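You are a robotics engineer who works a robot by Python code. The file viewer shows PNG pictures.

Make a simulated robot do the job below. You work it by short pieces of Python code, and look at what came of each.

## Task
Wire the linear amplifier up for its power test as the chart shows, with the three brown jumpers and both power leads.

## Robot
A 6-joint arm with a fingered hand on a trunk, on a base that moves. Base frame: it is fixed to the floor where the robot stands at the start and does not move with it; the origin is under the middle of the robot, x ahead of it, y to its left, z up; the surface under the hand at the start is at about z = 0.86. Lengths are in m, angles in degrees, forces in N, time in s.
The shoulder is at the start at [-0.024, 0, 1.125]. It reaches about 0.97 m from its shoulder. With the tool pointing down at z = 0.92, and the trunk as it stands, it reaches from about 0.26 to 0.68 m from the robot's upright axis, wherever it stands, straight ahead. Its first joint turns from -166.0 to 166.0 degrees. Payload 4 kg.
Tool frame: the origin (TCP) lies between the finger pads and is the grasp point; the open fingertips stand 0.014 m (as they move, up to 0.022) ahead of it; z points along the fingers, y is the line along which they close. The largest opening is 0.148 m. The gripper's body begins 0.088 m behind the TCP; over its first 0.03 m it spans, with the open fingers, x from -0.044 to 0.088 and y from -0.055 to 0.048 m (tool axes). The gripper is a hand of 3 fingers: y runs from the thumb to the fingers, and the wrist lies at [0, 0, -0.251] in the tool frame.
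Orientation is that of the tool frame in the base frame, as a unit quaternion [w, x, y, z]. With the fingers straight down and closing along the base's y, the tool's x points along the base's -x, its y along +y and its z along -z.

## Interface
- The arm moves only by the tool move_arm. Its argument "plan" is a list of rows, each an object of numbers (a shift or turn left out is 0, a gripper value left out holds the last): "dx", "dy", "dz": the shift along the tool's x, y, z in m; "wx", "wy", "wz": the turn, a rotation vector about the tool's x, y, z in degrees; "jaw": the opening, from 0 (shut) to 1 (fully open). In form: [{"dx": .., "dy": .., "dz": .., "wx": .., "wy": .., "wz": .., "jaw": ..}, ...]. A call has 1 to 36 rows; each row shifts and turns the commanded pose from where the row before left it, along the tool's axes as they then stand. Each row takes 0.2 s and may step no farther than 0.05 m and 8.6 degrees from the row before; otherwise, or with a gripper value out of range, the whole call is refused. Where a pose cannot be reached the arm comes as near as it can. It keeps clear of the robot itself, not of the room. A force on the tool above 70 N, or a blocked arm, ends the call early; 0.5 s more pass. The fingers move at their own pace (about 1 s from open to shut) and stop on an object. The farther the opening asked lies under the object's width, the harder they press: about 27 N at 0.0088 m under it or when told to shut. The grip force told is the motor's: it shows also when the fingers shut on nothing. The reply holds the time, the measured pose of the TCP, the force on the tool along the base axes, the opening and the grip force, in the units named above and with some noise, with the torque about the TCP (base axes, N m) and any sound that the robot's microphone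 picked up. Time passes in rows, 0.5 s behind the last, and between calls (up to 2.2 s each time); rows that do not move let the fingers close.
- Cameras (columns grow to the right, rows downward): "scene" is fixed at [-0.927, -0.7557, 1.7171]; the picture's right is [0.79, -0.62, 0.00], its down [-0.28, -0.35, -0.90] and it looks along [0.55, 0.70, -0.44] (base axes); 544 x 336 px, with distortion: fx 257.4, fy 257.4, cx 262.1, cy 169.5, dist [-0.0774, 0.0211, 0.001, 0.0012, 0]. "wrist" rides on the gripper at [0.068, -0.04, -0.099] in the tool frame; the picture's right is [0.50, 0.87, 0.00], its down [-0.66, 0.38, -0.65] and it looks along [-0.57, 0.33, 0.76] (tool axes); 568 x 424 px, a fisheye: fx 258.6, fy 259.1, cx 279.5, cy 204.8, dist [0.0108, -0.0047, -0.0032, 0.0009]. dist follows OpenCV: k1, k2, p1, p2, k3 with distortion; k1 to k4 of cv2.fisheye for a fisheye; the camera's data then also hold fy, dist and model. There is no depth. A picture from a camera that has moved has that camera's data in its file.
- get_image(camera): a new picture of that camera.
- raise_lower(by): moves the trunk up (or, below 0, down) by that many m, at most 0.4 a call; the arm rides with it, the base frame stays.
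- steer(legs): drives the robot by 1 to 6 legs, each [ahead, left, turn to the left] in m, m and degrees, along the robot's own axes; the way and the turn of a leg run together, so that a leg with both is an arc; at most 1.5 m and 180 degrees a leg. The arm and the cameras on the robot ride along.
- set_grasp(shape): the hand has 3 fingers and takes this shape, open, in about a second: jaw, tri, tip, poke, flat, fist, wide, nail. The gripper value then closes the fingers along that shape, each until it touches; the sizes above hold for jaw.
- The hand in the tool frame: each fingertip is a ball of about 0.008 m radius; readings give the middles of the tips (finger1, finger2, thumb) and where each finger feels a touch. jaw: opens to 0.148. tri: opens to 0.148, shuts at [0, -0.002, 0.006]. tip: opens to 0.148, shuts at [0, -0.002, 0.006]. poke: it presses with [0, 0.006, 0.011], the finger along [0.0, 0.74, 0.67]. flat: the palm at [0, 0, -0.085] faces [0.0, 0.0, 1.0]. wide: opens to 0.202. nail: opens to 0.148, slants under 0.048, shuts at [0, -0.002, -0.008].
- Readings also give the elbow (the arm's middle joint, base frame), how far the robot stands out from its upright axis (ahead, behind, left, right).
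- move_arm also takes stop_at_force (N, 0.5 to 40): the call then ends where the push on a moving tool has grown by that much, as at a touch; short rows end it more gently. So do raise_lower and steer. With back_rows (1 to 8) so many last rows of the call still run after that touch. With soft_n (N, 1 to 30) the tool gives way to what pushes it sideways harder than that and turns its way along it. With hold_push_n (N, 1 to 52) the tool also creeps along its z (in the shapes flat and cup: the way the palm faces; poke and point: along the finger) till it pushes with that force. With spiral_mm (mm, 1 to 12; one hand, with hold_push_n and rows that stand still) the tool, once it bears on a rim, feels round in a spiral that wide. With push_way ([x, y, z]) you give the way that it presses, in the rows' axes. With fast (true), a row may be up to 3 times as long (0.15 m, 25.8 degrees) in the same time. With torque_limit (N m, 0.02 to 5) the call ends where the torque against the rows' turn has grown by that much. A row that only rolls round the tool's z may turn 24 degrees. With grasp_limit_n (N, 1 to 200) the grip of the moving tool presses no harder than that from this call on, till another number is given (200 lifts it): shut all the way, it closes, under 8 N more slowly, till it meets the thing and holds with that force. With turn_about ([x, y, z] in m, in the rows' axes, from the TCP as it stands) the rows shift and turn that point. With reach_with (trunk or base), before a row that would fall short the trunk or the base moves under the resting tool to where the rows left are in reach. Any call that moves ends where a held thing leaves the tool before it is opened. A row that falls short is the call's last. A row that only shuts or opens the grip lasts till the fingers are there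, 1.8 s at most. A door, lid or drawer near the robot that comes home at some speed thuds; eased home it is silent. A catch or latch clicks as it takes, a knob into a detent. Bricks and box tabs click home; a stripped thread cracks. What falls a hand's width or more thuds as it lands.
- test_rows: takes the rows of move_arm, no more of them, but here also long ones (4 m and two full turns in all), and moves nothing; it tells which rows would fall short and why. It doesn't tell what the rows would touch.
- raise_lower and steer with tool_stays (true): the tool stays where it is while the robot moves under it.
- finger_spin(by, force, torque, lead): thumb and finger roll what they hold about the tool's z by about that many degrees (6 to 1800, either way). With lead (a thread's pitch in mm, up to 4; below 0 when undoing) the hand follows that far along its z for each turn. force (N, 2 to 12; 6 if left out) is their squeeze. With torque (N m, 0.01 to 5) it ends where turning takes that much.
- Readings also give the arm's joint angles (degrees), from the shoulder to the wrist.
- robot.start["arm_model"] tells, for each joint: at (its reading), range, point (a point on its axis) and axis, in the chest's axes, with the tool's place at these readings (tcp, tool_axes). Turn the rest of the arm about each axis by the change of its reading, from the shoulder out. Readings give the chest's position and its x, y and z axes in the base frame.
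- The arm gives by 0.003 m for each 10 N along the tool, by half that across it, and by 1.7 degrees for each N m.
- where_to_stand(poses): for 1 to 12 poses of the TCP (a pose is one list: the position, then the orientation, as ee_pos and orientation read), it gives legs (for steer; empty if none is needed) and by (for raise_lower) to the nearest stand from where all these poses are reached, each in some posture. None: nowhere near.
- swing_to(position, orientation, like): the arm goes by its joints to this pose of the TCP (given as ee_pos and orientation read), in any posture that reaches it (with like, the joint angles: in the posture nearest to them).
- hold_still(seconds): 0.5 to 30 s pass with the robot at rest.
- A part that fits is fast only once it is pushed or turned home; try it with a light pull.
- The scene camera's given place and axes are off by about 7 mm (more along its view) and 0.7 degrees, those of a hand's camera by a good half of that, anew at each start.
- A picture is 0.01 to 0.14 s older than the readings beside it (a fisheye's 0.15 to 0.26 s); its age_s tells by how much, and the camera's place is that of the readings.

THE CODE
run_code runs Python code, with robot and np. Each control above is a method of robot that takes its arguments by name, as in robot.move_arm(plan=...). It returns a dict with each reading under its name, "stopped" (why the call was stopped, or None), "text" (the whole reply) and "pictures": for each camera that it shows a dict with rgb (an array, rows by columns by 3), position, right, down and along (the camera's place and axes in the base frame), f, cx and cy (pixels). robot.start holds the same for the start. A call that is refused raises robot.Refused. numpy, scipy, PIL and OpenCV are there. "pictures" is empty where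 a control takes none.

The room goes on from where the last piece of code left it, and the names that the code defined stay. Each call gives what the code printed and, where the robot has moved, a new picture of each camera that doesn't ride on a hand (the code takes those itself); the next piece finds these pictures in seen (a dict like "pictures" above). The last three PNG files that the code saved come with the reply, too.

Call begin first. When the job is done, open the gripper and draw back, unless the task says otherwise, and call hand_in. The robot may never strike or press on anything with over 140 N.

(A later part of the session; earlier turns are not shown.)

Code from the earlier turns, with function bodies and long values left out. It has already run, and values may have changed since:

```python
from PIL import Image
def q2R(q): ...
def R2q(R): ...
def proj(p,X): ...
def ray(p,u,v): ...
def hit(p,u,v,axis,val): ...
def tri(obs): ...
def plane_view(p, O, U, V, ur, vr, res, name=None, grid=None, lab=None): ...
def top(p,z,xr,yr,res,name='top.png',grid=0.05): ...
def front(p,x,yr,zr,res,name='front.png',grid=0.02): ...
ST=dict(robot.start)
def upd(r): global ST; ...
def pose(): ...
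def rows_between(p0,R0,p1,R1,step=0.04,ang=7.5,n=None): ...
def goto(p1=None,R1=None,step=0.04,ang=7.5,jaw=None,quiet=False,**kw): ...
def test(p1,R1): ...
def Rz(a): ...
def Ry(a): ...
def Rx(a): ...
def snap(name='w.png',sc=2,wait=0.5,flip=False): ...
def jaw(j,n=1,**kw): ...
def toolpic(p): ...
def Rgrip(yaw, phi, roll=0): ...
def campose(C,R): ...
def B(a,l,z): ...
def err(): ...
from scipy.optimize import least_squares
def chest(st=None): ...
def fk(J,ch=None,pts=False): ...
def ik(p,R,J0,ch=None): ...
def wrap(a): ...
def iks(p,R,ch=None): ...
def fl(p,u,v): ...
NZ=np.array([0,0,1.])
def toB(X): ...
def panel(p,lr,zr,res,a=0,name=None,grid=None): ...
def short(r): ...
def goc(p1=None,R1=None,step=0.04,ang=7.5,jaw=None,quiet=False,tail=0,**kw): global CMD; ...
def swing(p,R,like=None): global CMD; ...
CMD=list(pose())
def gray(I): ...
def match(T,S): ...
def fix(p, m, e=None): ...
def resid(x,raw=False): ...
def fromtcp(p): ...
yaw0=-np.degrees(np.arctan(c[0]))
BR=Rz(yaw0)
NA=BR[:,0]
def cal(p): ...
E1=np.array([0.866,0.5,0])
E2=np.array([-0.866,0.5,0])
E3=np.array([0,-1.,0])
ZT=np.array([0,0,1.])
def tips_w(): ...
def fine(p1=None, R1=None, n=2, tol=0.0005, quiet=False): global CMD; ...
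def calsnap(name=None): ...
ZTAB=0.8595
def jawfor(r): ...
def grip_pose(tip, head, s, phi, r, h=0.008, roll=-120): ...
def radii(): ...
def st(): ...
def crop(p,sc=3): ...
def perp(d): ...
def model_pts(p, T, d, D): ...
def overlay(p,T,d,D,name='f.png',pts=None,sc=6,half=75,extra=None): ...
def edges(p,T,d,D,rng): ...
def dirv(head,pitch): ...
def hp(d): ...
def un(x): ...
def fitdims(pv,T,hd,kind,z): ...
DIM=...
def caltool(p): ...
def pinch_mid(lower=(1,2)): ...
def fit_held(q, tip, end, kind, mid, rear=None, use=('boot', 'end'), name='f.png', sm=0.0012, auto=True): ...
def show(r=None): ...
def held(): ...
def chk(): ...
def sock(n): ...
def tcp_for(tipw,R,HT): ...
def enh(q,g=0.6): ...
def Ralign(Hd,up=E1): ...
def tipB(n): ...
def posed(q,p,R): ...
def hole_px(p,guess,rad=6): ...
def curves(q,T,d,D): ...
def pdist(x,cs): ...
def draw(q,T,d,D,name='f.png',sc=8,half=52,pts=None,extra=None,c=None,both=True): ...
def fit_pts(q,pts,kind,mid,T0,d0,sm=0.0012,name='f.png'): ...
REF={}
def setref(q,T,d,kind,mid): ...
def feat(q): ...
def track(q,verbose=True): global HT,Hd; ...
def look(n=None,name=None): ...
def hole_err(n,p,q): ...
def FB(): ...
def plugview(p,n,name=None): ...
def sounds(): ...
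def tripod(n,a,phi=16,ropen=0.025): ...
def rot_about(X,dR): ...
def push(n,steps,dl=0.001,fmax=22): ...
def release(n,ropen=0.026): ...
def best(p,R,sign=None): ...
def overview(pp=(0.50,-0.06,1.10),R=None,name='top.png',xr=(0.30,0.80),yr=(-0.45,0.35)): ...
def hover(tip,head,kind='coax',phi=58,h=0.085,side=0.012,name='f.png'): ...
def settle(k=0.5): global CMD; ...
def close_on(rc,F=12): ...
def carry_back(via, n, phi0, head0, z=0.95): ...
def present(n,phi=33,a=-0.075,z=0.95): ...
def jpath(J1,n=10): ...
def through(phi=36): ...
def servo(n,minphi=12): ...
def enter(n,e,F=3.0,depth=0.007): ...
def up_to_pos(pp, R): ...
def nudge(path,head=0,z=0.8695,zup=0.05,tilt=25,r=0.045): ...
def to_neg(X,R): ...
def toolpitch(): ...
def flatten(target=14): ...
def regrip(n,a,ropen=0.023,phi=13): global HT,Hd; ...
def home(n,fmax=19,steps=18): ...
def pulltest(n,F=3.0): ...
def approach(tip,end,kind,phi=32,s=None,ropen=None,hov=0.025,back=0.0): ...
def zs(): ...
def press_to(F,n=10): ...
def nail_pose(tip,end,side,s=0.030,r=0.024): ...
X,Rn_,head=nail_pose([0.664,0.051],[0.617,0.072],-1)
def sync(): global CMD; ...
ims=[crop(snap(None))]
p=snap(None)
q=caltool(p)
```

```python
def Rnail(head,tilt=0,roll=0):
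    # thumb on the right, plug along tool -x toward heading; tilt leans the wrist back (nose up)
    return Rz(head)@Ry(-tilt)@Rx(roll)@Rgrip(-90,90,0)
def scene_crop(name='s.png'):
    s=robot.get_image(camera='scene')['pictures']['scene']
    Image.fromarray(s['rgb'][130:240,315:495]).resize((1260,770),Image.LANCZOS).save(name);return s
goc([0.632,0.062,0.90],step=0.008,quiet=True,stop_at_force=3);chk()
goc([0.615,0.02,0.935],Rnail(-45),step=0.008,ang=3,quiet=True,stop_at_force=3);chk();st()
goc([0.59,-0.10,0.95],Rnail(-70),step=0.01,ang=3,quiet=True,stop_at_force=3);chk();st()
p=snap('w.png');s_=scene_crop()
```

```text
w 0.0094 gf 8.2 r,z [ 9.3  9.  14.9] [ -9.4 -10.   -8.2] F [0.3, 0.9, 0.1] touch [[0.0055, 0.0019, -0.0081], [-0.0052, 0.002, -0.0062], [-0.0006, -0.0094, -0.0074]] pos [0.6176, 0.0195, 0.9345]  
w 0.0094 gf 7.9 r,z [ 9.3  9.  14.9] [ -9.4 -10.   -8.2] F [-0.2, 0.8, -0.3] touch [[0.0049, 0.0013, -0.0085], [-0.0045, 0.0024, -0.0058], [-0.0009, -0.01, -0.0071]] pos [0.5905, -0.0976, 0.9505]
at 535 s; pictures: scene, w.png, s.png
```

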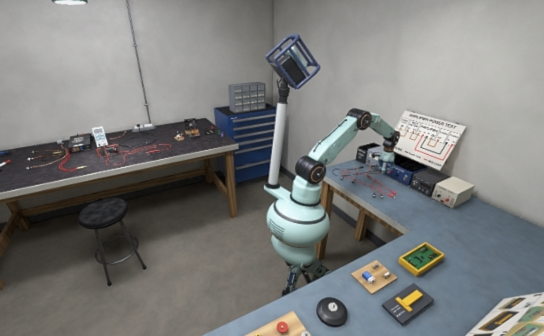

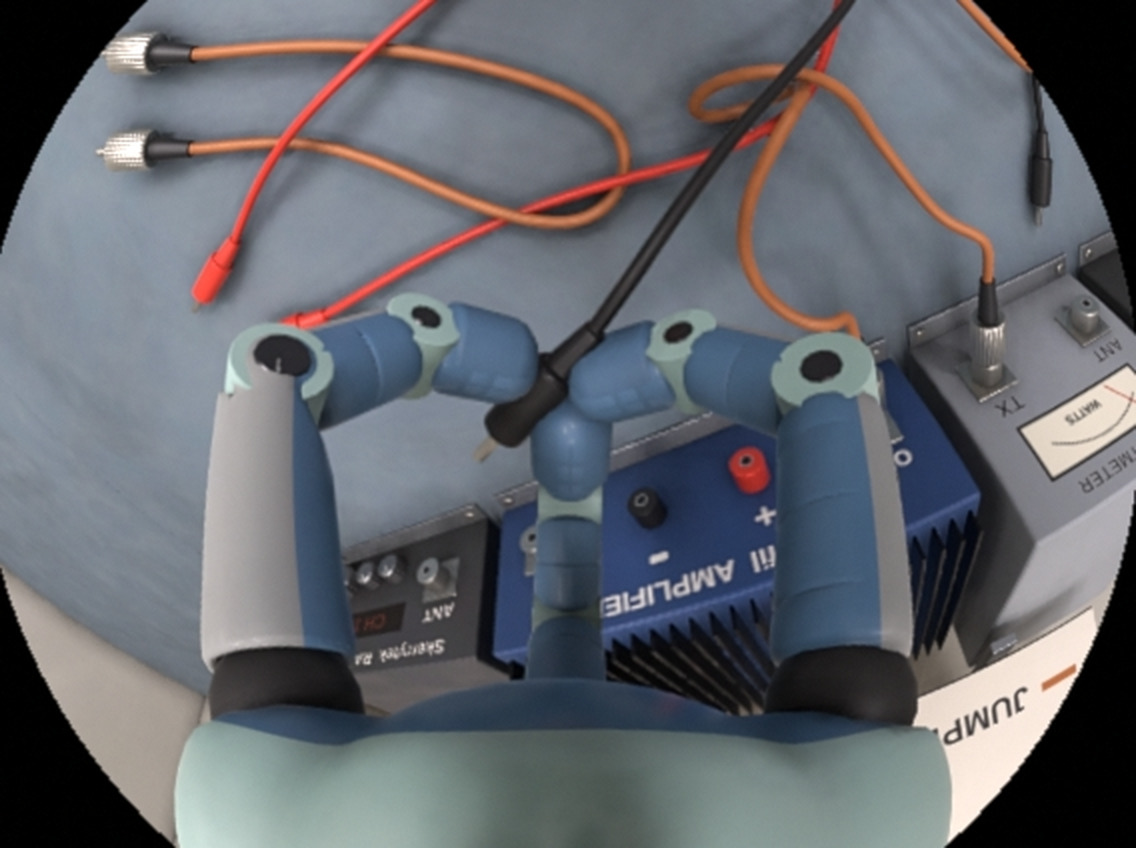

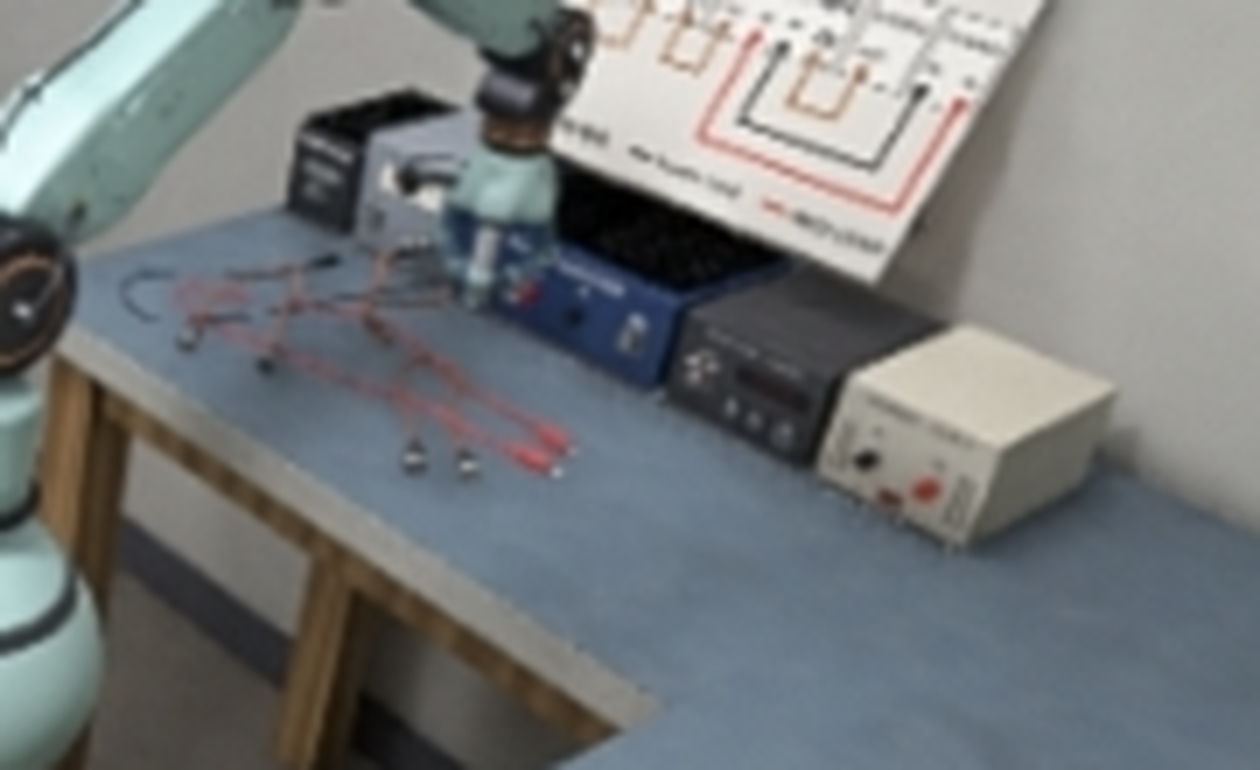

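```python
goc([0.56,-0.25,0.955],Rnail(-82,5),step=0.01,ang=3,quiet=True,stop_at_force=3);chk();st()
scene_crop('s0.png')
goc([0.53,-0.38,0.96],Rnail(-85,10),step=0.01,ang=3,quiet=True,stop_at_force=3);chk();st()
p=snap('w.png');s_=scene_crop()
```

```text
w 0.0094 gf 8.9 r,z [ 9.3  9.  14.9] [ -9.4 -10.   -8.2] F [-0.1, 0.1, -0.2] touch [[0.0051, 0.0019, -0.0082], [-0.0046, 0.002, -0.0061], [-0.0007, -0.0105, -0.0068]] pos [0.5617, -0.2473, 0.9551]  
w 0.0094 gf 8.7 r,z [ 9.3  9.  14.9] [ -9.4 -10.   -8.2] F [-0.5, 0.3, -1.1] touch [[0.0048, 0.002, -0.0083], [-0.0041, 0.0021, -0.0057], [0.0, -0.0099, -0.007]] pos [0.5314, -0.378, 0.9601]
at 548 s; pictures: scene, s0.png, w.png, s.png
```

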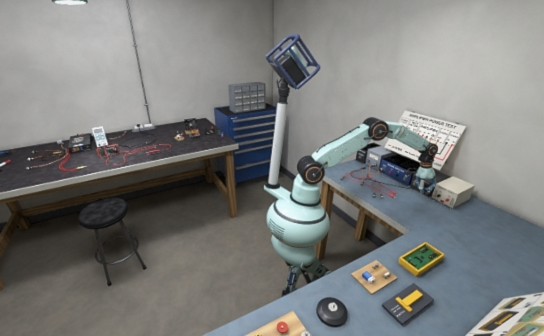

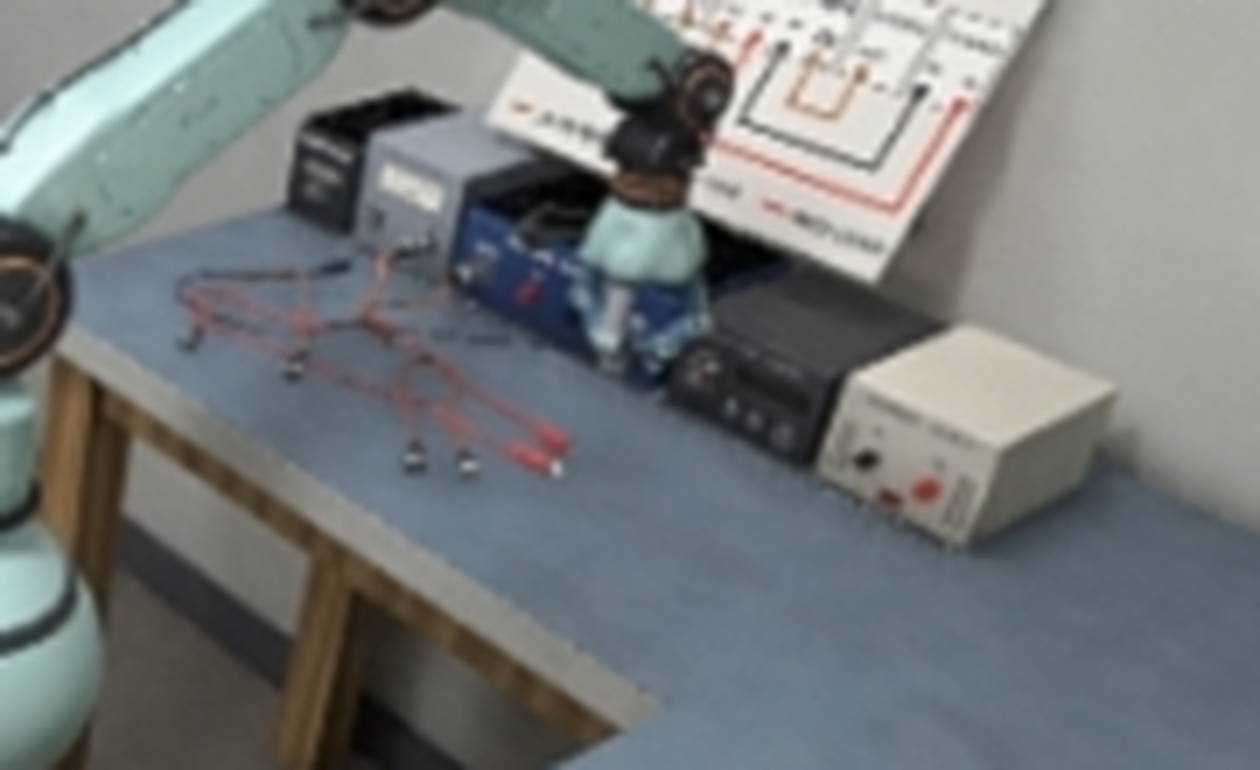

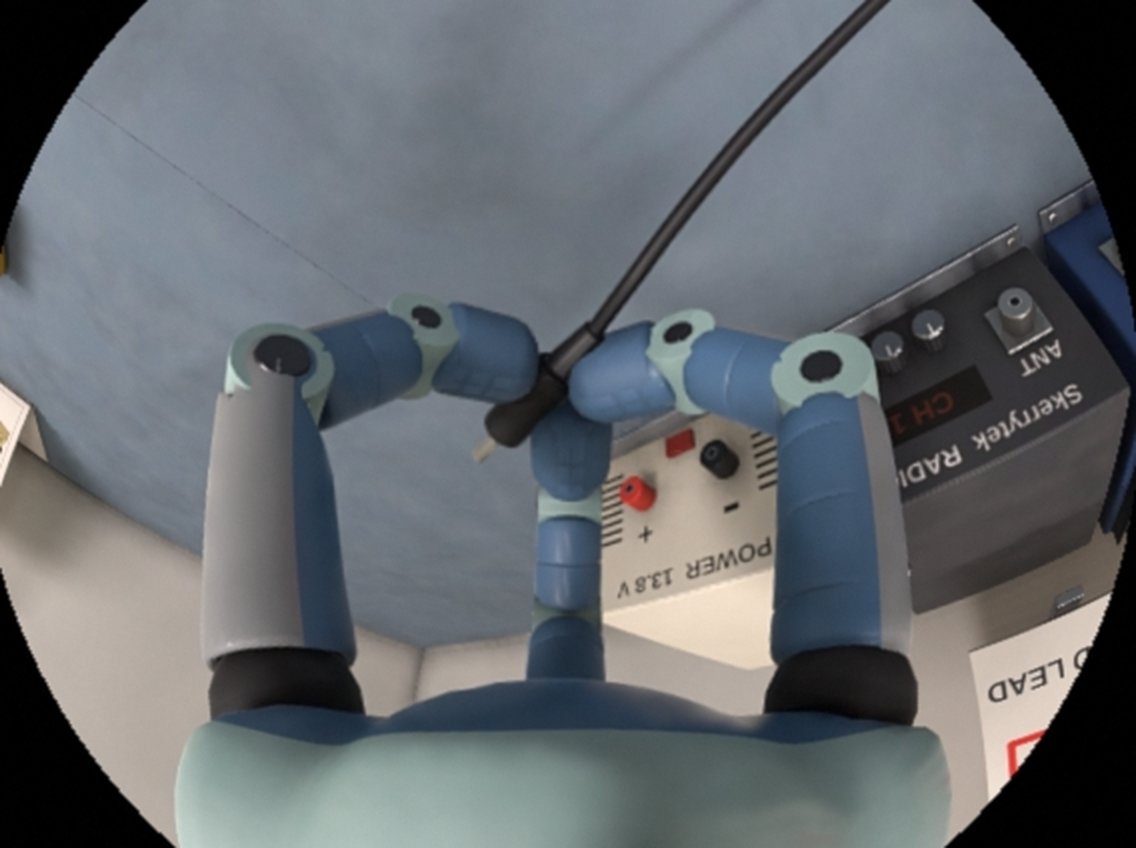

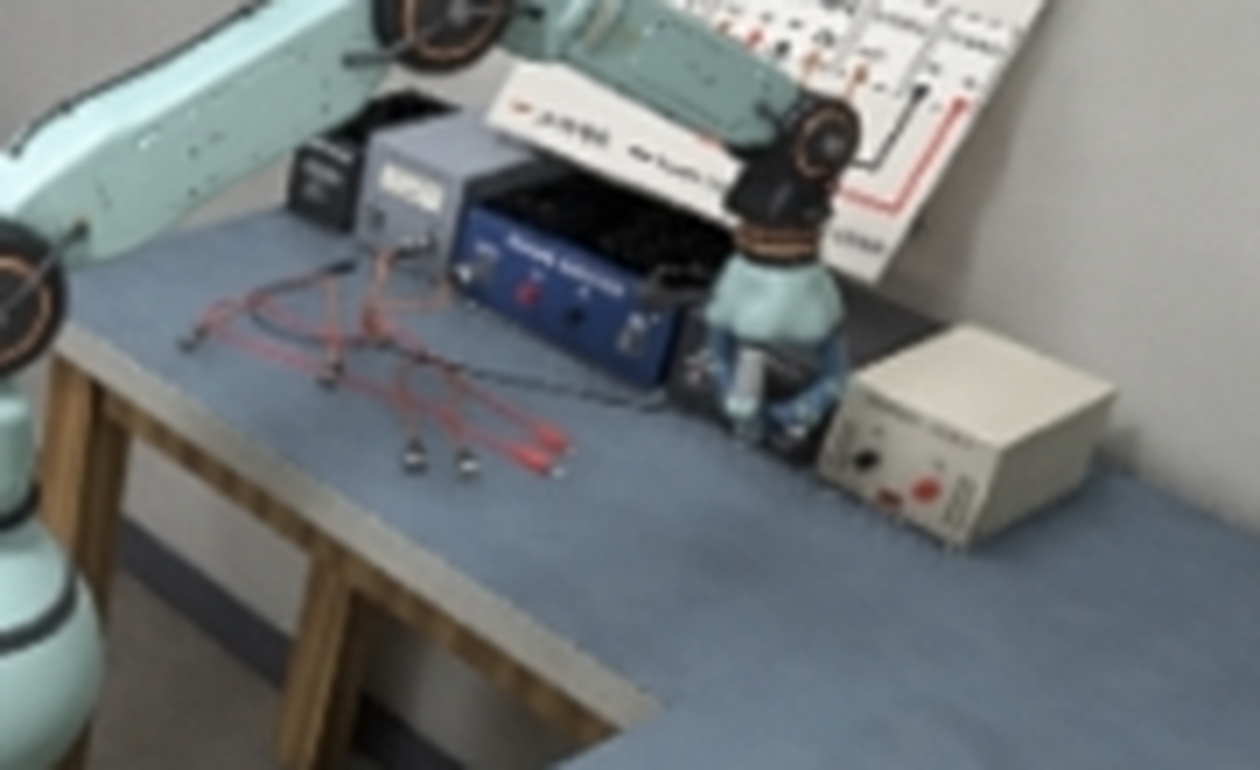

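```python
def sc2(): 
    s=robot.get_image(camera='scene')['pictures']['scene']
    return np.array(Image.fromarray(s['rgb'][152:212,325:425]).resize((700,420),Image.LANCZOS))
ims=[sc2()]
for pp,t in [([0.515,-0.45,0.96],18),([0.50,-0.52,0.96],26),([0.49,-0.59,0.96],34)]:
    r=goc(pp,Rnail(-80,t,0),step=0.01,ang=3,quiet=True,stop_at_force=3);chk();show();ims.append(sc2())
    if r['stopped']: break
while len(ims)<4: ims.append(ims[0]*0)
Image.fromarray(np.vstack([np.hstack(ims[:2]),np.hstack(ims[2:])])).save('s.png')
```

```text
t 551.1 pos [0.5177, -0.4476, 0.9602] F [0.2, -0.2, 0.4] w 0.008 gf 7.9 J [35.9, 46.4, 0.0, 64.6, -10.4, 50.3, -39.3] 
t 554.6 pos [0.5019, -0.5189, 0.9583] F [0.2, 0.1, -0.8] w 0.0079 gf 8.8 J [39.7, 48.7, 0.0, 63.2, -17.4, 43.3, -37.8] 
t 558.0 pos [0.4913, -0.5883, 0.9597] F [-0.7, 0.3, -0.4] w 0.0083 gf 8.3 J [43.1, 53.1, 0.0, 57.9, -24.7, 38.6, -35.4]
at 558 s; pictures: scene, s.png
```

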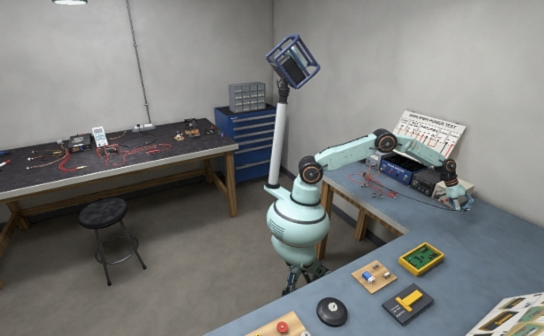

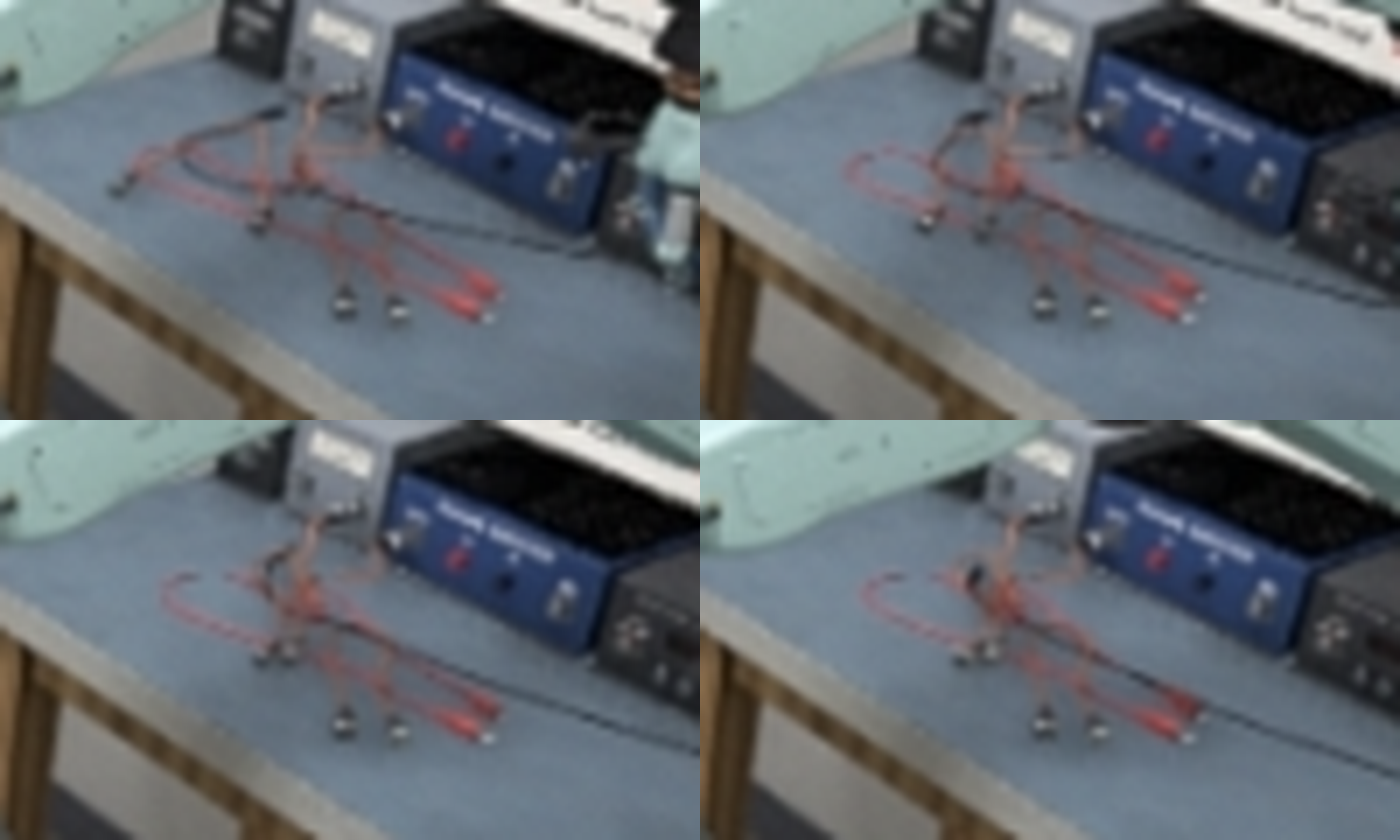

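```python
upd(robot.hold_still(seconds=1.5));print(ST['mean force'])
ims=[]
for pp,t in [([0.485,-0.63,0.96],38),([0.48,-0.67,0.96],43),([0.47,-0.71,0.96],48),([0.46,-0.75,0.96],54)]:
    r=goc(pp,Rnail(-76,t,0),step=0.008,ang=3,quiet=True,stop_at_force=2.5);chk();sp_=r['stopped'];upd(robot.hold_still(seconds=1.0));show();ims.append(sc2())
    if sp_ or np.linalg.norm(ST['mean force'])>2: break
while len(ims)<4: ims.append(ims[0]*0)
Image.fromarray(np.vstack([np.hstack(ims[:2]),np.hstack(ims[2:])])).save('s.png')
```

```text
[0.18, 0.65, -0.2]
t 564.6 pos [0.4847, -0.6276, 0.9611] F [0.02, 0.37, -0.29] w 0.0083 gf 8.3 J [45.9, 55.0, 0.0, 56.3, -25.7, 32.5, -39.9] 
t 567.8 pos [0.4798, -0.6679, 0.9614] F [-0.11, 0.73, -0.36] w 0.0083 gf 8.4 J [47.8, 58.8, 0.0, 50.9, -29.9, 30.1, -38.0] 
t 571.0 pos [0.4733, -0.7063, 0.9606] F [0.12, 0.83, -0.28] w 0.0083 gf 8.5 J [49.7, 62.8, 0.0, 45.9, -35.1, 27.1, -34.9] 
t 574.2 pos [0.4593, -0.7482, 0.9612] F [-0.1, 0.78, -0.23] w 0.0078 gf 8.1 J [51.9, 67.4, 0.0, 40.5, -42.7, 22.9, -29.8]
at 574 s; pictures: scene, s.png
```

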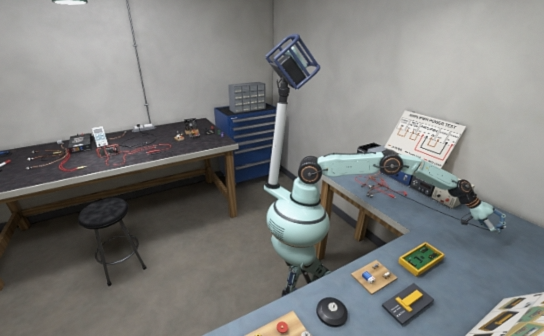

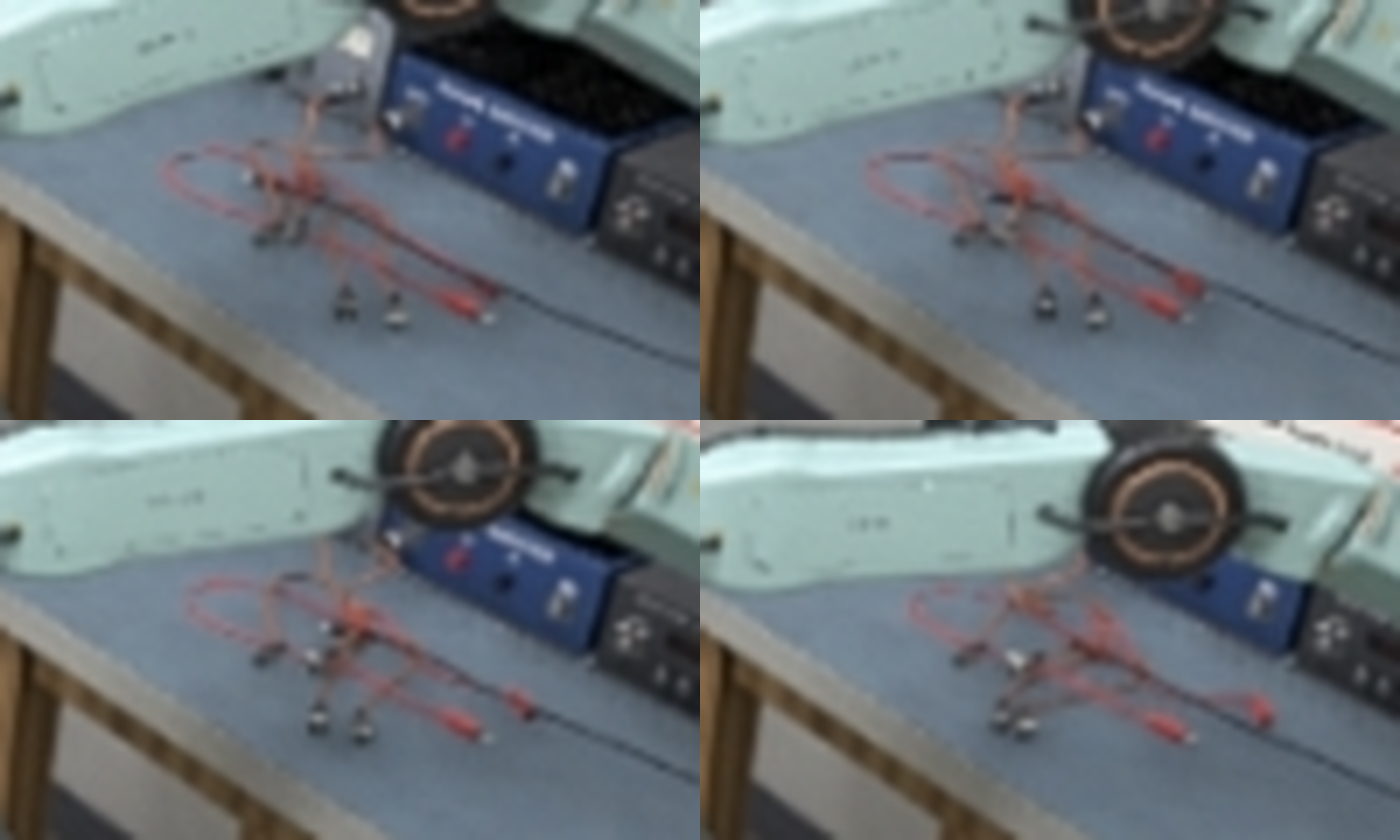

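```python
goc([0.48,-0.62,0.96],Rnail(-60,36),step=0.015,ang=4,quiet=True);chk()
goc([0.53,-0.48,0.95],Rnail(-25,22),step=0.015,ang=4,quiet=True);chk();show()
X=sock('PM')-0.075*NA;X[2]=0.915
print(iks(X,Rnail(yaw0,22)),iks(sock('PM')-0.03*NA,Rnail(yaw0,55)))
goc(X,Rnail(yaw0,22),step=0.01,ang=4,quiet=True,tail=1);chk();show();settle(0.6)
p=snap('w.png');q=caltool(p);st();print(ST['fingertips'])
draw(enh(q),np.array([-0.032,-0.0045,-0.007]),np.array([-1.,0,0]),DIM['ban'],'f.png',c=(265,200),half=50)
```

```text
t 579.0 pos [0.5299, -0.4789, 0.9493] F [-0.1, -0.1, -0.2] w 0.0086 gf 8.0 J [43.8, 47.7, 0.0, 66.6, 18.9, 40.2, -119.7] 
[(array([  38.,   51.,    0.,   66.,   23.,   40., -133.]), 39.0), (array([  38.,   51.,    0.,   66., -157.,  -40.,   47.]), 7.0)] [(array([ 41.,  53.,   0.,  82., -66., -30., -42.]), 65.0), (array([ 41.,  53.,   0.,  82., 114.,  30., 138.]), 34.0)]
t 581.1 pos [0.5789, -0.4115, 0.9127] F [0.0, 1.5, -0.3] w 0.0086 gf 8.5 J [38.2, 50.5, 0.0, 66.2, 23.3, 39.5, -132.7] 
w 0.0086 gf 8.2 r,z [ 9.4  9.6 14.7] [-8.6 -8.  -6.5] F [-0.14, 0.14, 0.04] touch [[0.0052, 0.0006, -0.0074], [-0.0052, 0.0008, -0.0052], [-0.0011, -0.01, -0.007]] pos [0.5789, -0.4116, 0.9129]  
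[[0.0072, 0.0064, -0.0086], [-0.0073, 0.0065, -0.008], [0.0002, -0.0147, -0.0065]]
at 582 s; pictures: scene, w.png, f.png
```

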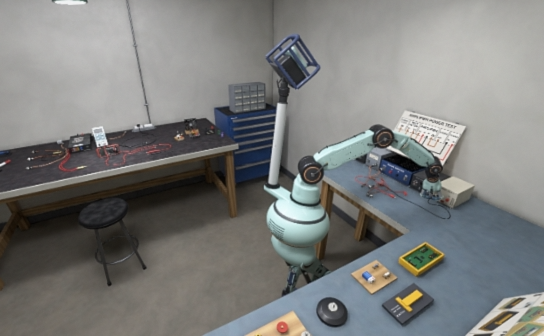

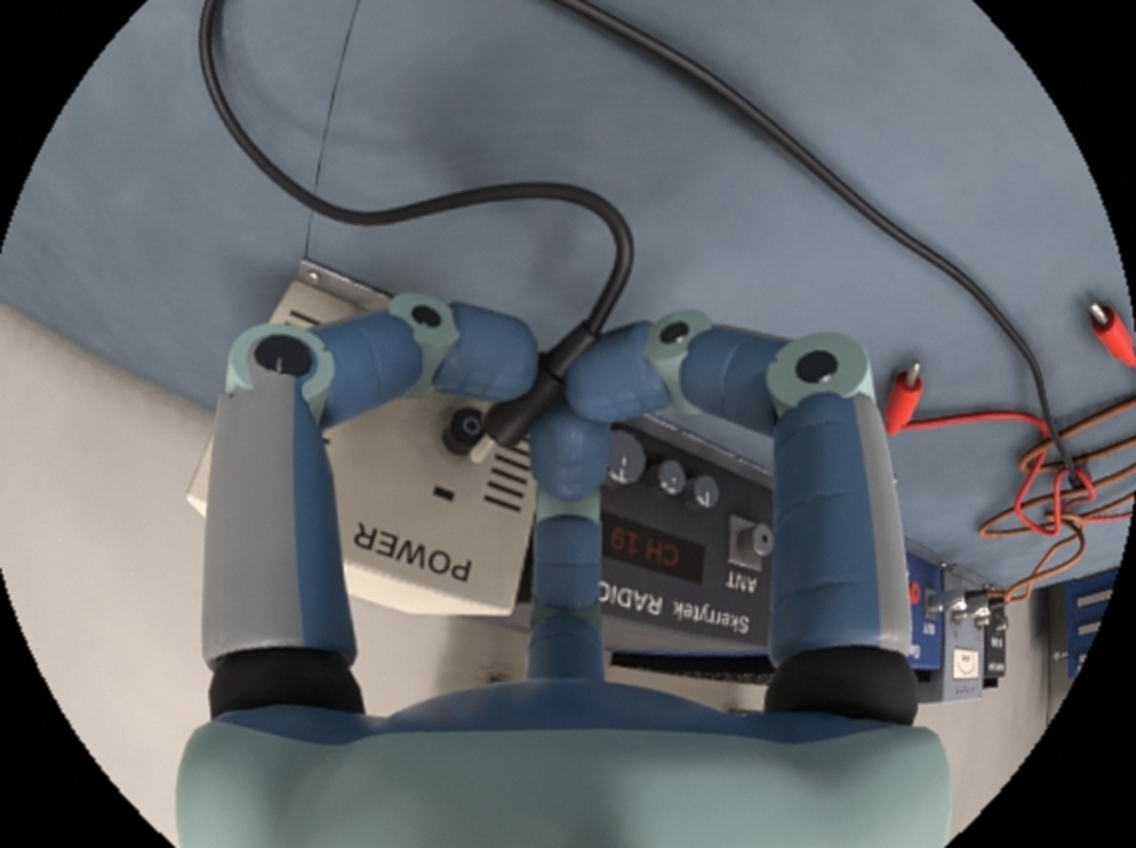

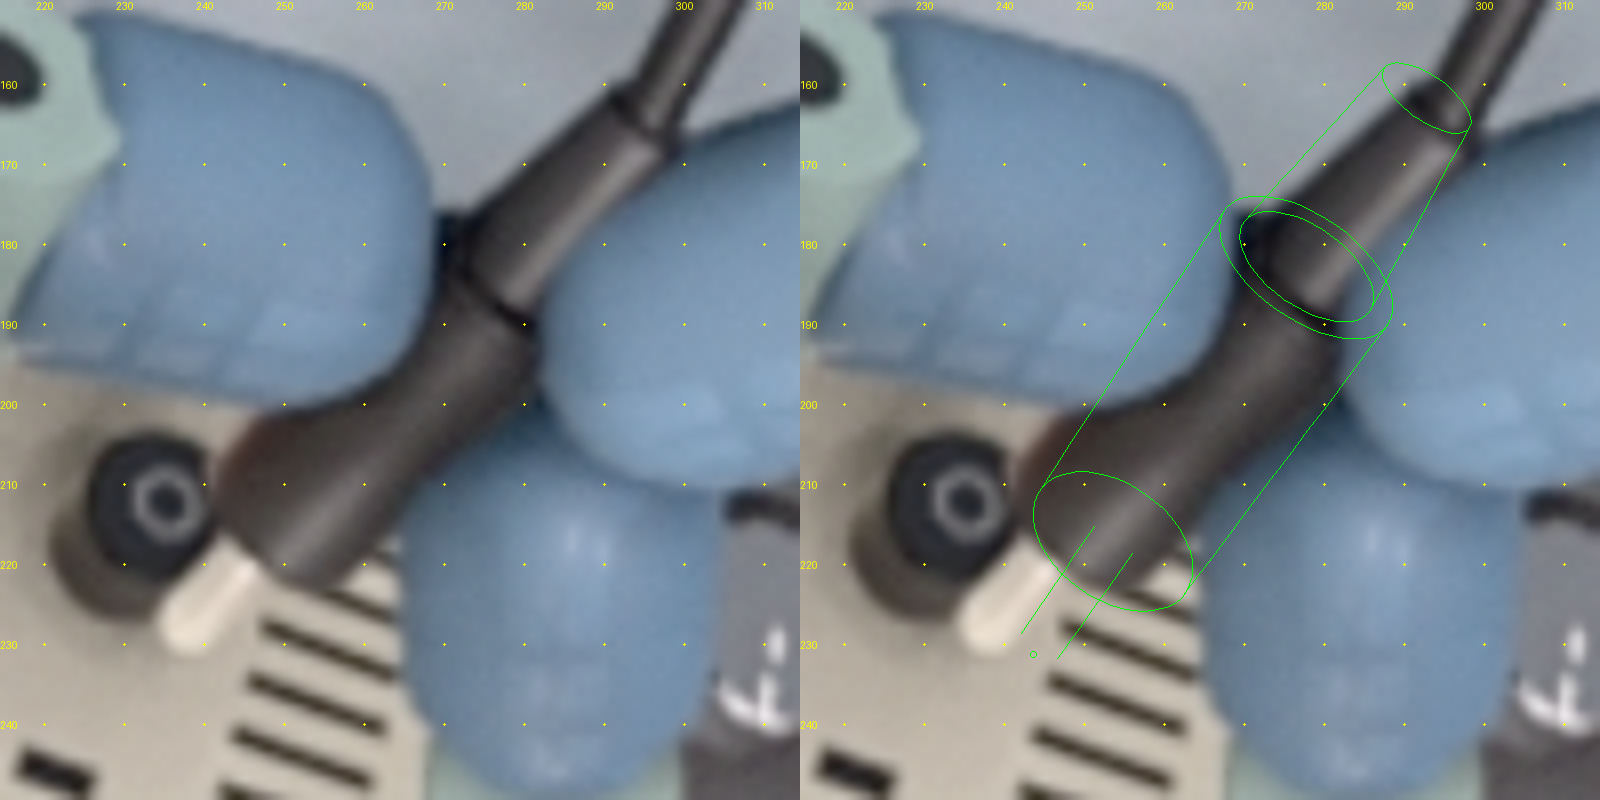

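```python
DIM['ban']['rp']=0.0019
def dpar(d0):
    a,b=perp(d0)
    def f(u,v):
        d=d0+u*a+v*b;return d/np.linalg.norm(d)
    return f
def desc(d): return 'theta(from tip plane) %.1f azim %.1f'%(np.degrees(np.arcsin(d[2])),np.degrees(np.arctan2(d[1],d[0])))
def fit_pts(q,pts,kind,mid,T0,d0,sm=0.0012,name='f.png'):
    D=DIM[kind];L=D['Lp']+D['Lb']+D['Lo'];df=dpar(d0/np.linalg.norm(d0))
    def unp(x): return x[:3],df(x[3],x[4])
    def f(x):
        T,d=unp(x);cv=curves(q,T,d,D);r=[]
        for k,v in pts.items():
            for a in v:
                if k=='tip': r+=list((proj(q,T-0.0005*d)-a)/0.5)
                elif k=='endc': r+=list((proj(q,T-L*d)-a)/0.6)
                else: r.append(pdist(np.array(a,float),cv[k])/0.7)
        v=mid-T;return np.r_[r,(v-(v@d)*d)/sm]
    s=least_squares(f,np.r_[T0,0,0],x_scale=[1e-3]*3+[0.02]*2,loss='soft_l1');T,d=unp(s.x);v=mid-T
    print('tip',(T*1000).round(1),'d',d.round(3),desc(d),'pinch s=%.1f off'%(-(v@d)*1000),((v-(v@d)*d)*1000).round(1),'res',s.fun.round(1))
    if name: draw(enh(q),T,d,D,name,pts=pts)
    return T,d
def nail_mid():
    t=np.array([a if a is not None else b for a,b in zip(ST['touch'],ST['fingertips'])]);return (t[2]+(t[0]+t[1])/2)/2
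mid=nail_mid();print(mid)
HT,Hd=fit_pts(q,dict(tip=[(237,228.6)],endc=[(295,164)],boot=[(276,174),(289,163),(298,169)],rear=[(272,184.5),(278,190)],front=[(241,212),(244,218),(251,222.8),(256,222.5)],bar=[(245,203.5),(260,217.5)]),'ban',mid,np.array([-0.032,-0.0045,-0.007]),np.array([-1.,0,0]))
setref(q,HT,Hd,'ban',mid)
def hand_spheres(shape='nail'):
    t=np.array(ST['fingertips']);out=[]
    for e,tp in zip((E1,E2,E3),t):
        r=tp@e;side=tp-r*e-tp[2]*ZT
        if shape=='nail': dip=(r+0.022)*e-0.0085*ZT+side*0.8;pip=(r+0.042)*e-0.0364*ZT+side*0.5
        else: dip=(r+0.0125)*e-0.008*ZT+side*0.8;pip=(r+0.034)*e-0.0346*ZT+side*0.5
        base=0.04*e-0.085*ZT
        out+=[(tp,0.008),(dip,0.009),(pip,0.0105),(base,0.01),((dip+pip)/2,0.009)]
    return out
def clear(p,R,shape='nail'):
    S=hand_spheres(shape);W=np.array([p+R@c for c,r in S]);rr=np.array([r for c,r in S]);Wb=toB(W)
    return 'panel %.1f table %.1f'%(np.min(-Wb[:,0]-rr)*1000,np.min(W[:,2]-rr-ZTAB)*1000)
for tilt in (14,18,22,26):
    R=Rnail(yaw0,tilt);pp=sock('PM')+0.002*NA-R@HT;print(tilt,clear(pp,R),hp(BR.T@R@Hd))
```

```text
[-0.0006 -0.0047 -0.0066]
tip [-34.5  -7.9  -4.5] d [-0.99  -0.134 -0.048] theta(from tip plane) -2.8 azim -172.3 pinch s=34.0 off [ 0.4 -1.3 -3.8] res [ 0.5 -1.2  0.5  0.2  1.5  1.7 -1.5  0.1 -0.2  1.4  0.9  0.6  0.6  0.5 -1.6  0.3 -1.1 -3.2]
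14 panel -0.1 table 22.5 (np.float64(-8.063616651296545), np.float64(16.636985652340282))
18 panel 2.2 table 18.3 (np.float64(-8.254931983988573), np.float64(20.596532996643976))
22 panel 4.5 table 14.2 (np.float64(-8.497282067023207), np.float64(24.553908599527468))
26 panel 6.8 table 10.2 (np.float64(-8.79766953824936), np.float64(28.508487018379455))
at 582 s; pictures: f.png
```

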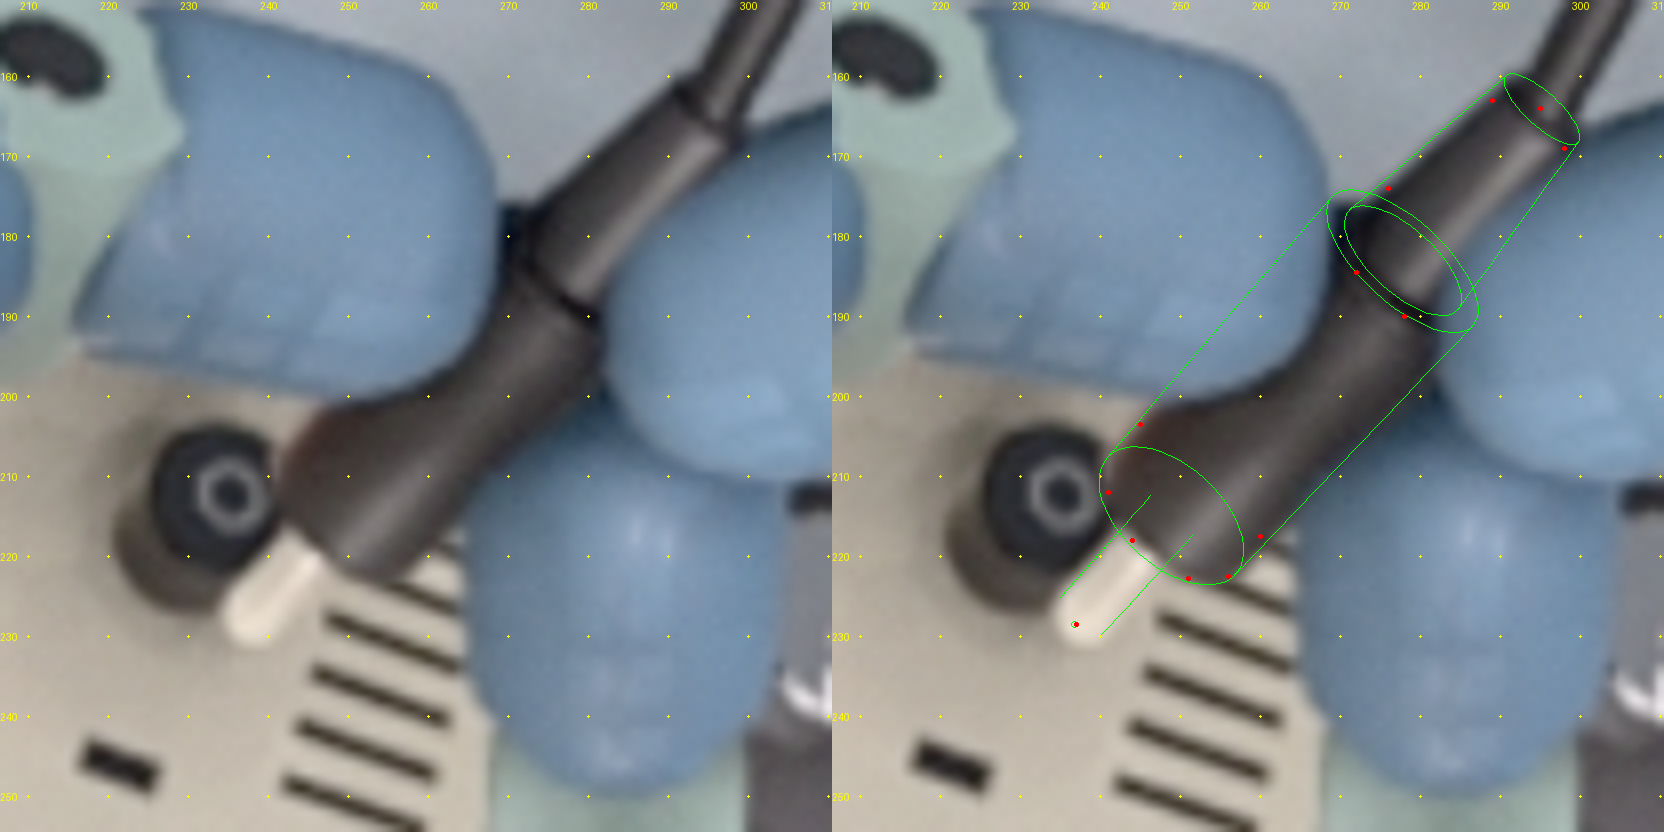

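```python
pts=dict(tip=[(237,228.6)],endc=[(295,164)],boot=[(276,174),(289,163),(298,169)],rear=[(272,184.5),(278,190)],front=[(241,212),(244,218),(251,222.8),(256,222.5)],bar=[(245,203.5),(260,217.5)])
for z in (-0.004,-0.007,-0.0055):
    HT,Hd=fit_pts(q,pts,'ban',np.array([-0.0005,-0.0042,z]),np.array([-0.032,-0.0045,-0.001]),np.array([-1.,0,0.15]),sm=0.0002)
```

```text
tip [-33.7  -8.2  -5.1] d [-0.991 -0.127 -0.032] theta(from tip plane) -1.9 azim -172.7 pinch s=33.5 off [ 0.  -0.3  0. ] res [ 0.4 -1.6  0.4 -0.4  2.1  2.2 -1.2  0.4 -0.1  1.7  1.2  0.7  0.5  1.  -1.4  0.2 -1.4  0.1]
tip [-31.9  -8.5  -7. ] d [-0.992 -0.125 -0.005] theta(from tip plane) -0.3 azim -172.8 pinch s=31.7 off [-0.   0.4 -0.2] res [ 1.1 -1.2  3.3  0.   0.8  0.7 -3.7  0.   0.2  1.4  1.5  1.5  1.7  0.3 -2.8 -0.2  1.9 -1. ]
tip [-32.8  -8.4  -6. ] d [-0.992 -0.126 -0.018] theta(from tip plane) -1.0 azim -172.7 pinch s=32.6 off [-0.   0.  -0.1] res [ 0.7 -1.4  1.8 -0.1  1.4  1.4 -2.5  0.3  0.1  1.6  1.3  1.1  1.1  0.7 -2.1 -0.   0.2 -0.4]
at 582 s; pictures: f.png
```

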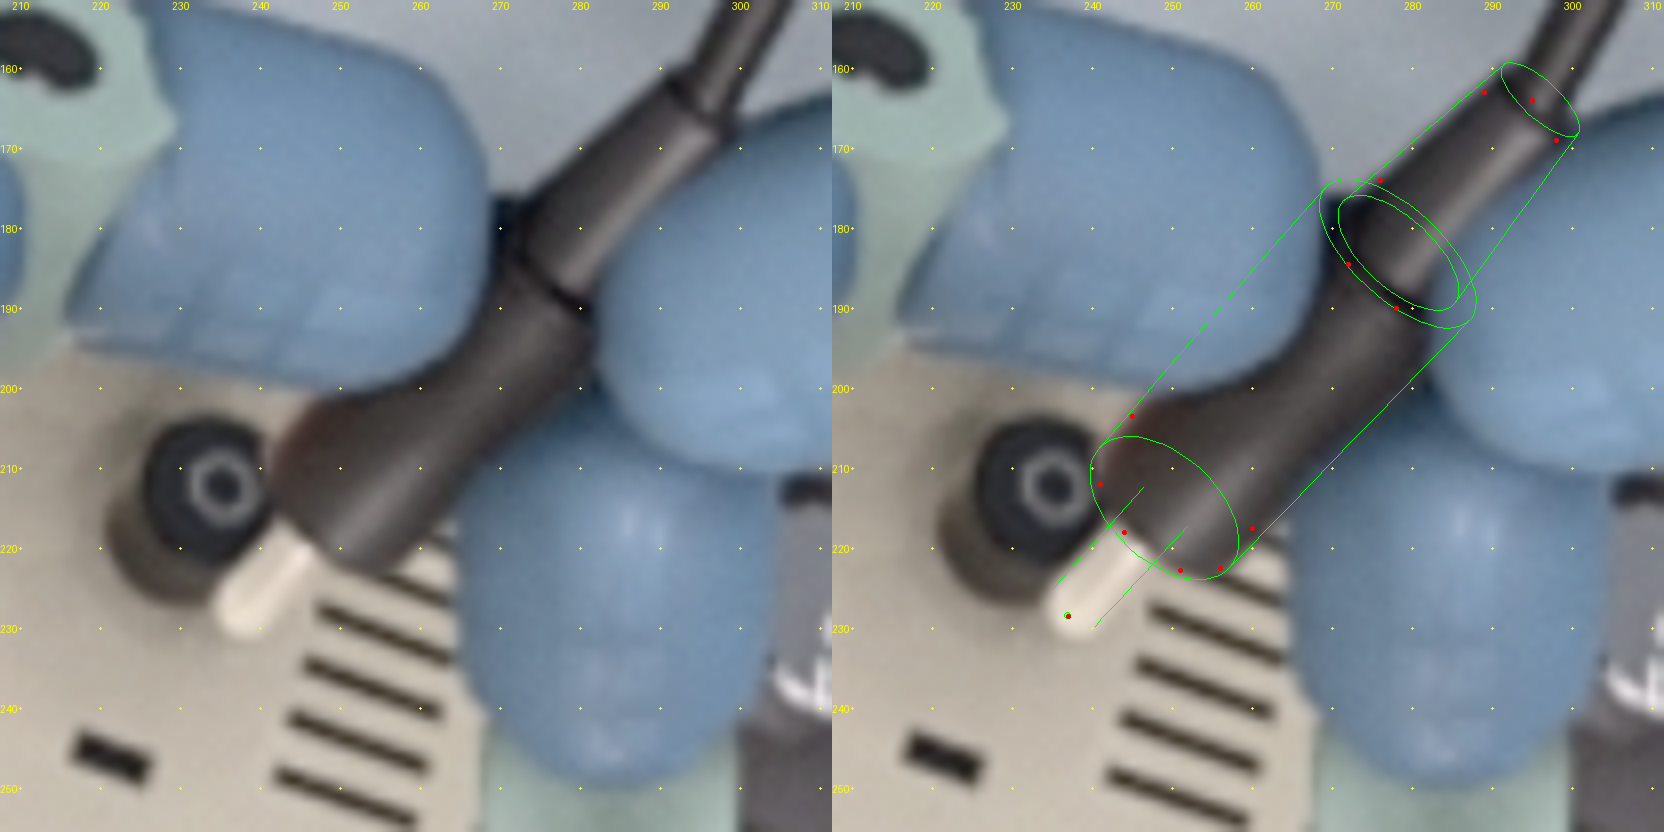

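```python
HT,Hd=fit_pts(q,pts,'ban',np.array([-0.0005,-0.0042,-0.0048]),np.array([-0.032,-0.0045,-0.001]),np.array([-1.,0,0.15]),sm=0.0002,name=None)
mid=np.array([-0.0005,-0.0042,-0.0048]);setref(q,HT,Hd,'ban',mid)
def Rt_(tilt,roll,yo=7.3): return Rz(yaw0)@Ry(-tilt)@Rx(roll)@Rz(yo)@Rgrip(-90,90,0)
for roll in (-20,0,20):
    J=np.array(ST['joint angles'])
    for tilt,dep,piv in ((8,0.002,0),(12,0.002,0),(16,0.002,0),(20,0.004,1),(28,0.006,1),(35,0.007,1),(45,0.0125,1)):
        R=Rt_(tilt,roll);pp=sock('PM')+dep*NA-R@HT if not piv else sock('PM')+(dep-0.033)*NA-R@mid
        J,e_=ik(pp,R,J);print(roll,tilt,clear(pp,R),J.round(0))
```

```text
tip [-33.2  -8.3  -5.6] d [-0.992 -0.126 -0.024] theta(from tip plane) -1.4 azim -172.8 pinch s=33.0 off [ 0.  -0.1 -0. ] res [ 0.5 -1.6  1.  -0.3  1.8  1.9 -1.8  0.4  0.1  1.7  1.3  0.9  0.7  0.9 -1.7  0.  -0.4 -0.2]
-20 8 panel -2.5 table 21.4 [  28.   67.    0.   35.  -15.   59. -107.]
-20 12 panel -1.3 table 17.2 [  28.   62.    0.   45.  -16.   50. -104.]
-20 16 panel -0.1 table 13.0 [  29.   60.    0.   52.  -16.   42. -102.]
-20 20 panel 1.4 table 20.9 [  29.   56.    0.   58.  -16.   35. -100.]
-20 28 panel 3.9 table 17.3 [ 30.  53.   0.  67. -19.  22. -95.]
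-20 35 panel 7.2 table 14.4 [ 30.  51.   0.  74. -28.  10. -84.]
-20 45 panel 5.7 table 10.7 [  31.   51.    0.   80.   21.   -6. -130.]
0 8 panel -0.5 table 27.6 [  34.   77.    0.   12.    8.   75. -122.]
0 12 panel 1.7 table 23.2 [  35.   73.    0.   21.   10.   69. -124.]
0 16 panel 3.9 table 19.0 [  35.   66.    0.   37.   13.   57. -127.]
0 20 panel 6.3 table 26.8 [  36.   61.    0.   46.   17.   50. -131.]
0 28 panel 10.6 table 22.8 [  37.   57.    0.   58.   28.   37. -142.]
0 35 panel 14.2 table 19.5 [  38.   54.    0.   66.   44.   28. -158.]
0 45 panel 11.8 table 15.1 [  39.   54.    0.   73.   80.   24. -194.]
20 8 panel 0.9 table 21.0 [  40.   78.    0.   12.   27.   77. -130.]
20 12 panel 3.8 table 19.0 [  40.   79.    0.   12.   29.   76. -133.]
20 16 panel 6.7 table 17.2 [  41.   79.    0.   12.   31.   76. -135.]
20 20 panel 9.9 table 27.4 [  42.   79.    0.   12.   33.   76. -137.]
20 28 panel 15.5 table 27.9 [  43.   89.    0.   -7.   37.   81. -136.]
20 35 panel 18.9 table 24.3 [  44.   97.    0.  -20.   41.   81. -137.]
20 45 panel 17.5 table 19.3 [  45.  104.    0.  -30.   47.   76. -140.]
at 582 s; pictures: none, as the robot has not moved
```

```python
def track(q,verbose=True):
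    global HT,Hd
    D=DIM[REF['kind']];s2=D['Lp']+D['Lb'];s3=s2+D['Lo'];F0=feat(REF['q']);F1=feat(q);T0,d0=REF['T'],REF['d'];ob=[]
    for s_,hw in((s3-0.001,7),(s2+0.001,9)):
        a=proj(q,T0-s_*d0);g=proj(q,HT-s_*Hd);A=np.round(a*3+1).astype(int);G=np.round(g*3+1).astype(int);h=hw*3;M=27
        Tm=F0[A[1]-h:A[1]+h+1,A[0]-h:A[0]+h+1];S=F1[G[1]-h-M:G[1]+h+M+1,G[0]-h-M:G[0]+h+M+1]
        m=match(np.ascontiguousarray(Tm),np.ascontiguousarray(S))
        if m and m[2]>0.75: ob.append((s_,a+(G+[m[0]-M,m[1]-M]-A)/3,m[2]))
    if not ob: print('  track failed');return
    P0=T0-REF['s']*d0;df=dpar(Hd)
    def unp(x):
        d=df(x[3],x[4]);return x[:3]+REF['s']*d,d
    def f(x):
        T,d=unp(x);return np.r_[np.concatenate([(proj(q,T-s_*d)-uv)/(0.4 if s_>s2+0.005 else 0.7) for s_,uv,c in ob]),(x[:3]-P0)/0.0006,x[3:]/0.3]
    s=least_squares(f,np.r_[P0,0,0],x_scale=[1e-3]*3+[0.02]*2);HT,Hd=unp(s.x)
    if verbose: print('  track tip',(HT*1000).round(1),'pitch %.1f side %.1f'%(np.degrees(np.arctan2(Hd@E1,Hd[2])),np.degrees(np.arcsin(Hd@np.cross(ZT,E1)))),desc(Hd),'ncc',[round(o[2],2) for o in ob],'dP',((s.x[:3]-P0)*1000).round(1),'gf',ST['grip_force'])
def view(n,name='f.png',c=(255,210),half=50):
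    p=snap(None);q=caltool(p);pp,R=CMD
    draw(enh(q),HT,Hd,DIM[REF['kind']],name,extra=[R.T@(sock(n)-pp)],half=half,sc=8,c=c);return p,q
R=Rt_(14,0);ball=HT-0.0019*Hd
goc(sock('PM')-0.014*NA-0.003*NZ-R@ball,R,step=0.006,ang=3,quiet=True,tail=1,stop_at_force=4);settle(0.5);show()
p,q=view('PM');e,dS=hole_err('PM',p,q)
```

```text
t 584.6 pos [0.6069, -0.4145, 0.8877] F [-0.13, -0.42, 0.43] w 0.0086 gf 8.6 J [35.5, 63.5, 0.0, 41.5, 12.2, 56.4, -127.5] 
  hole px [228.3 236.7] pred [225.6 237.9] hole-sock [ 0.   1.4 -1.5] hole-tip [12.8  1.   0. ]
at 585 s; pictures: scene, f.png
```

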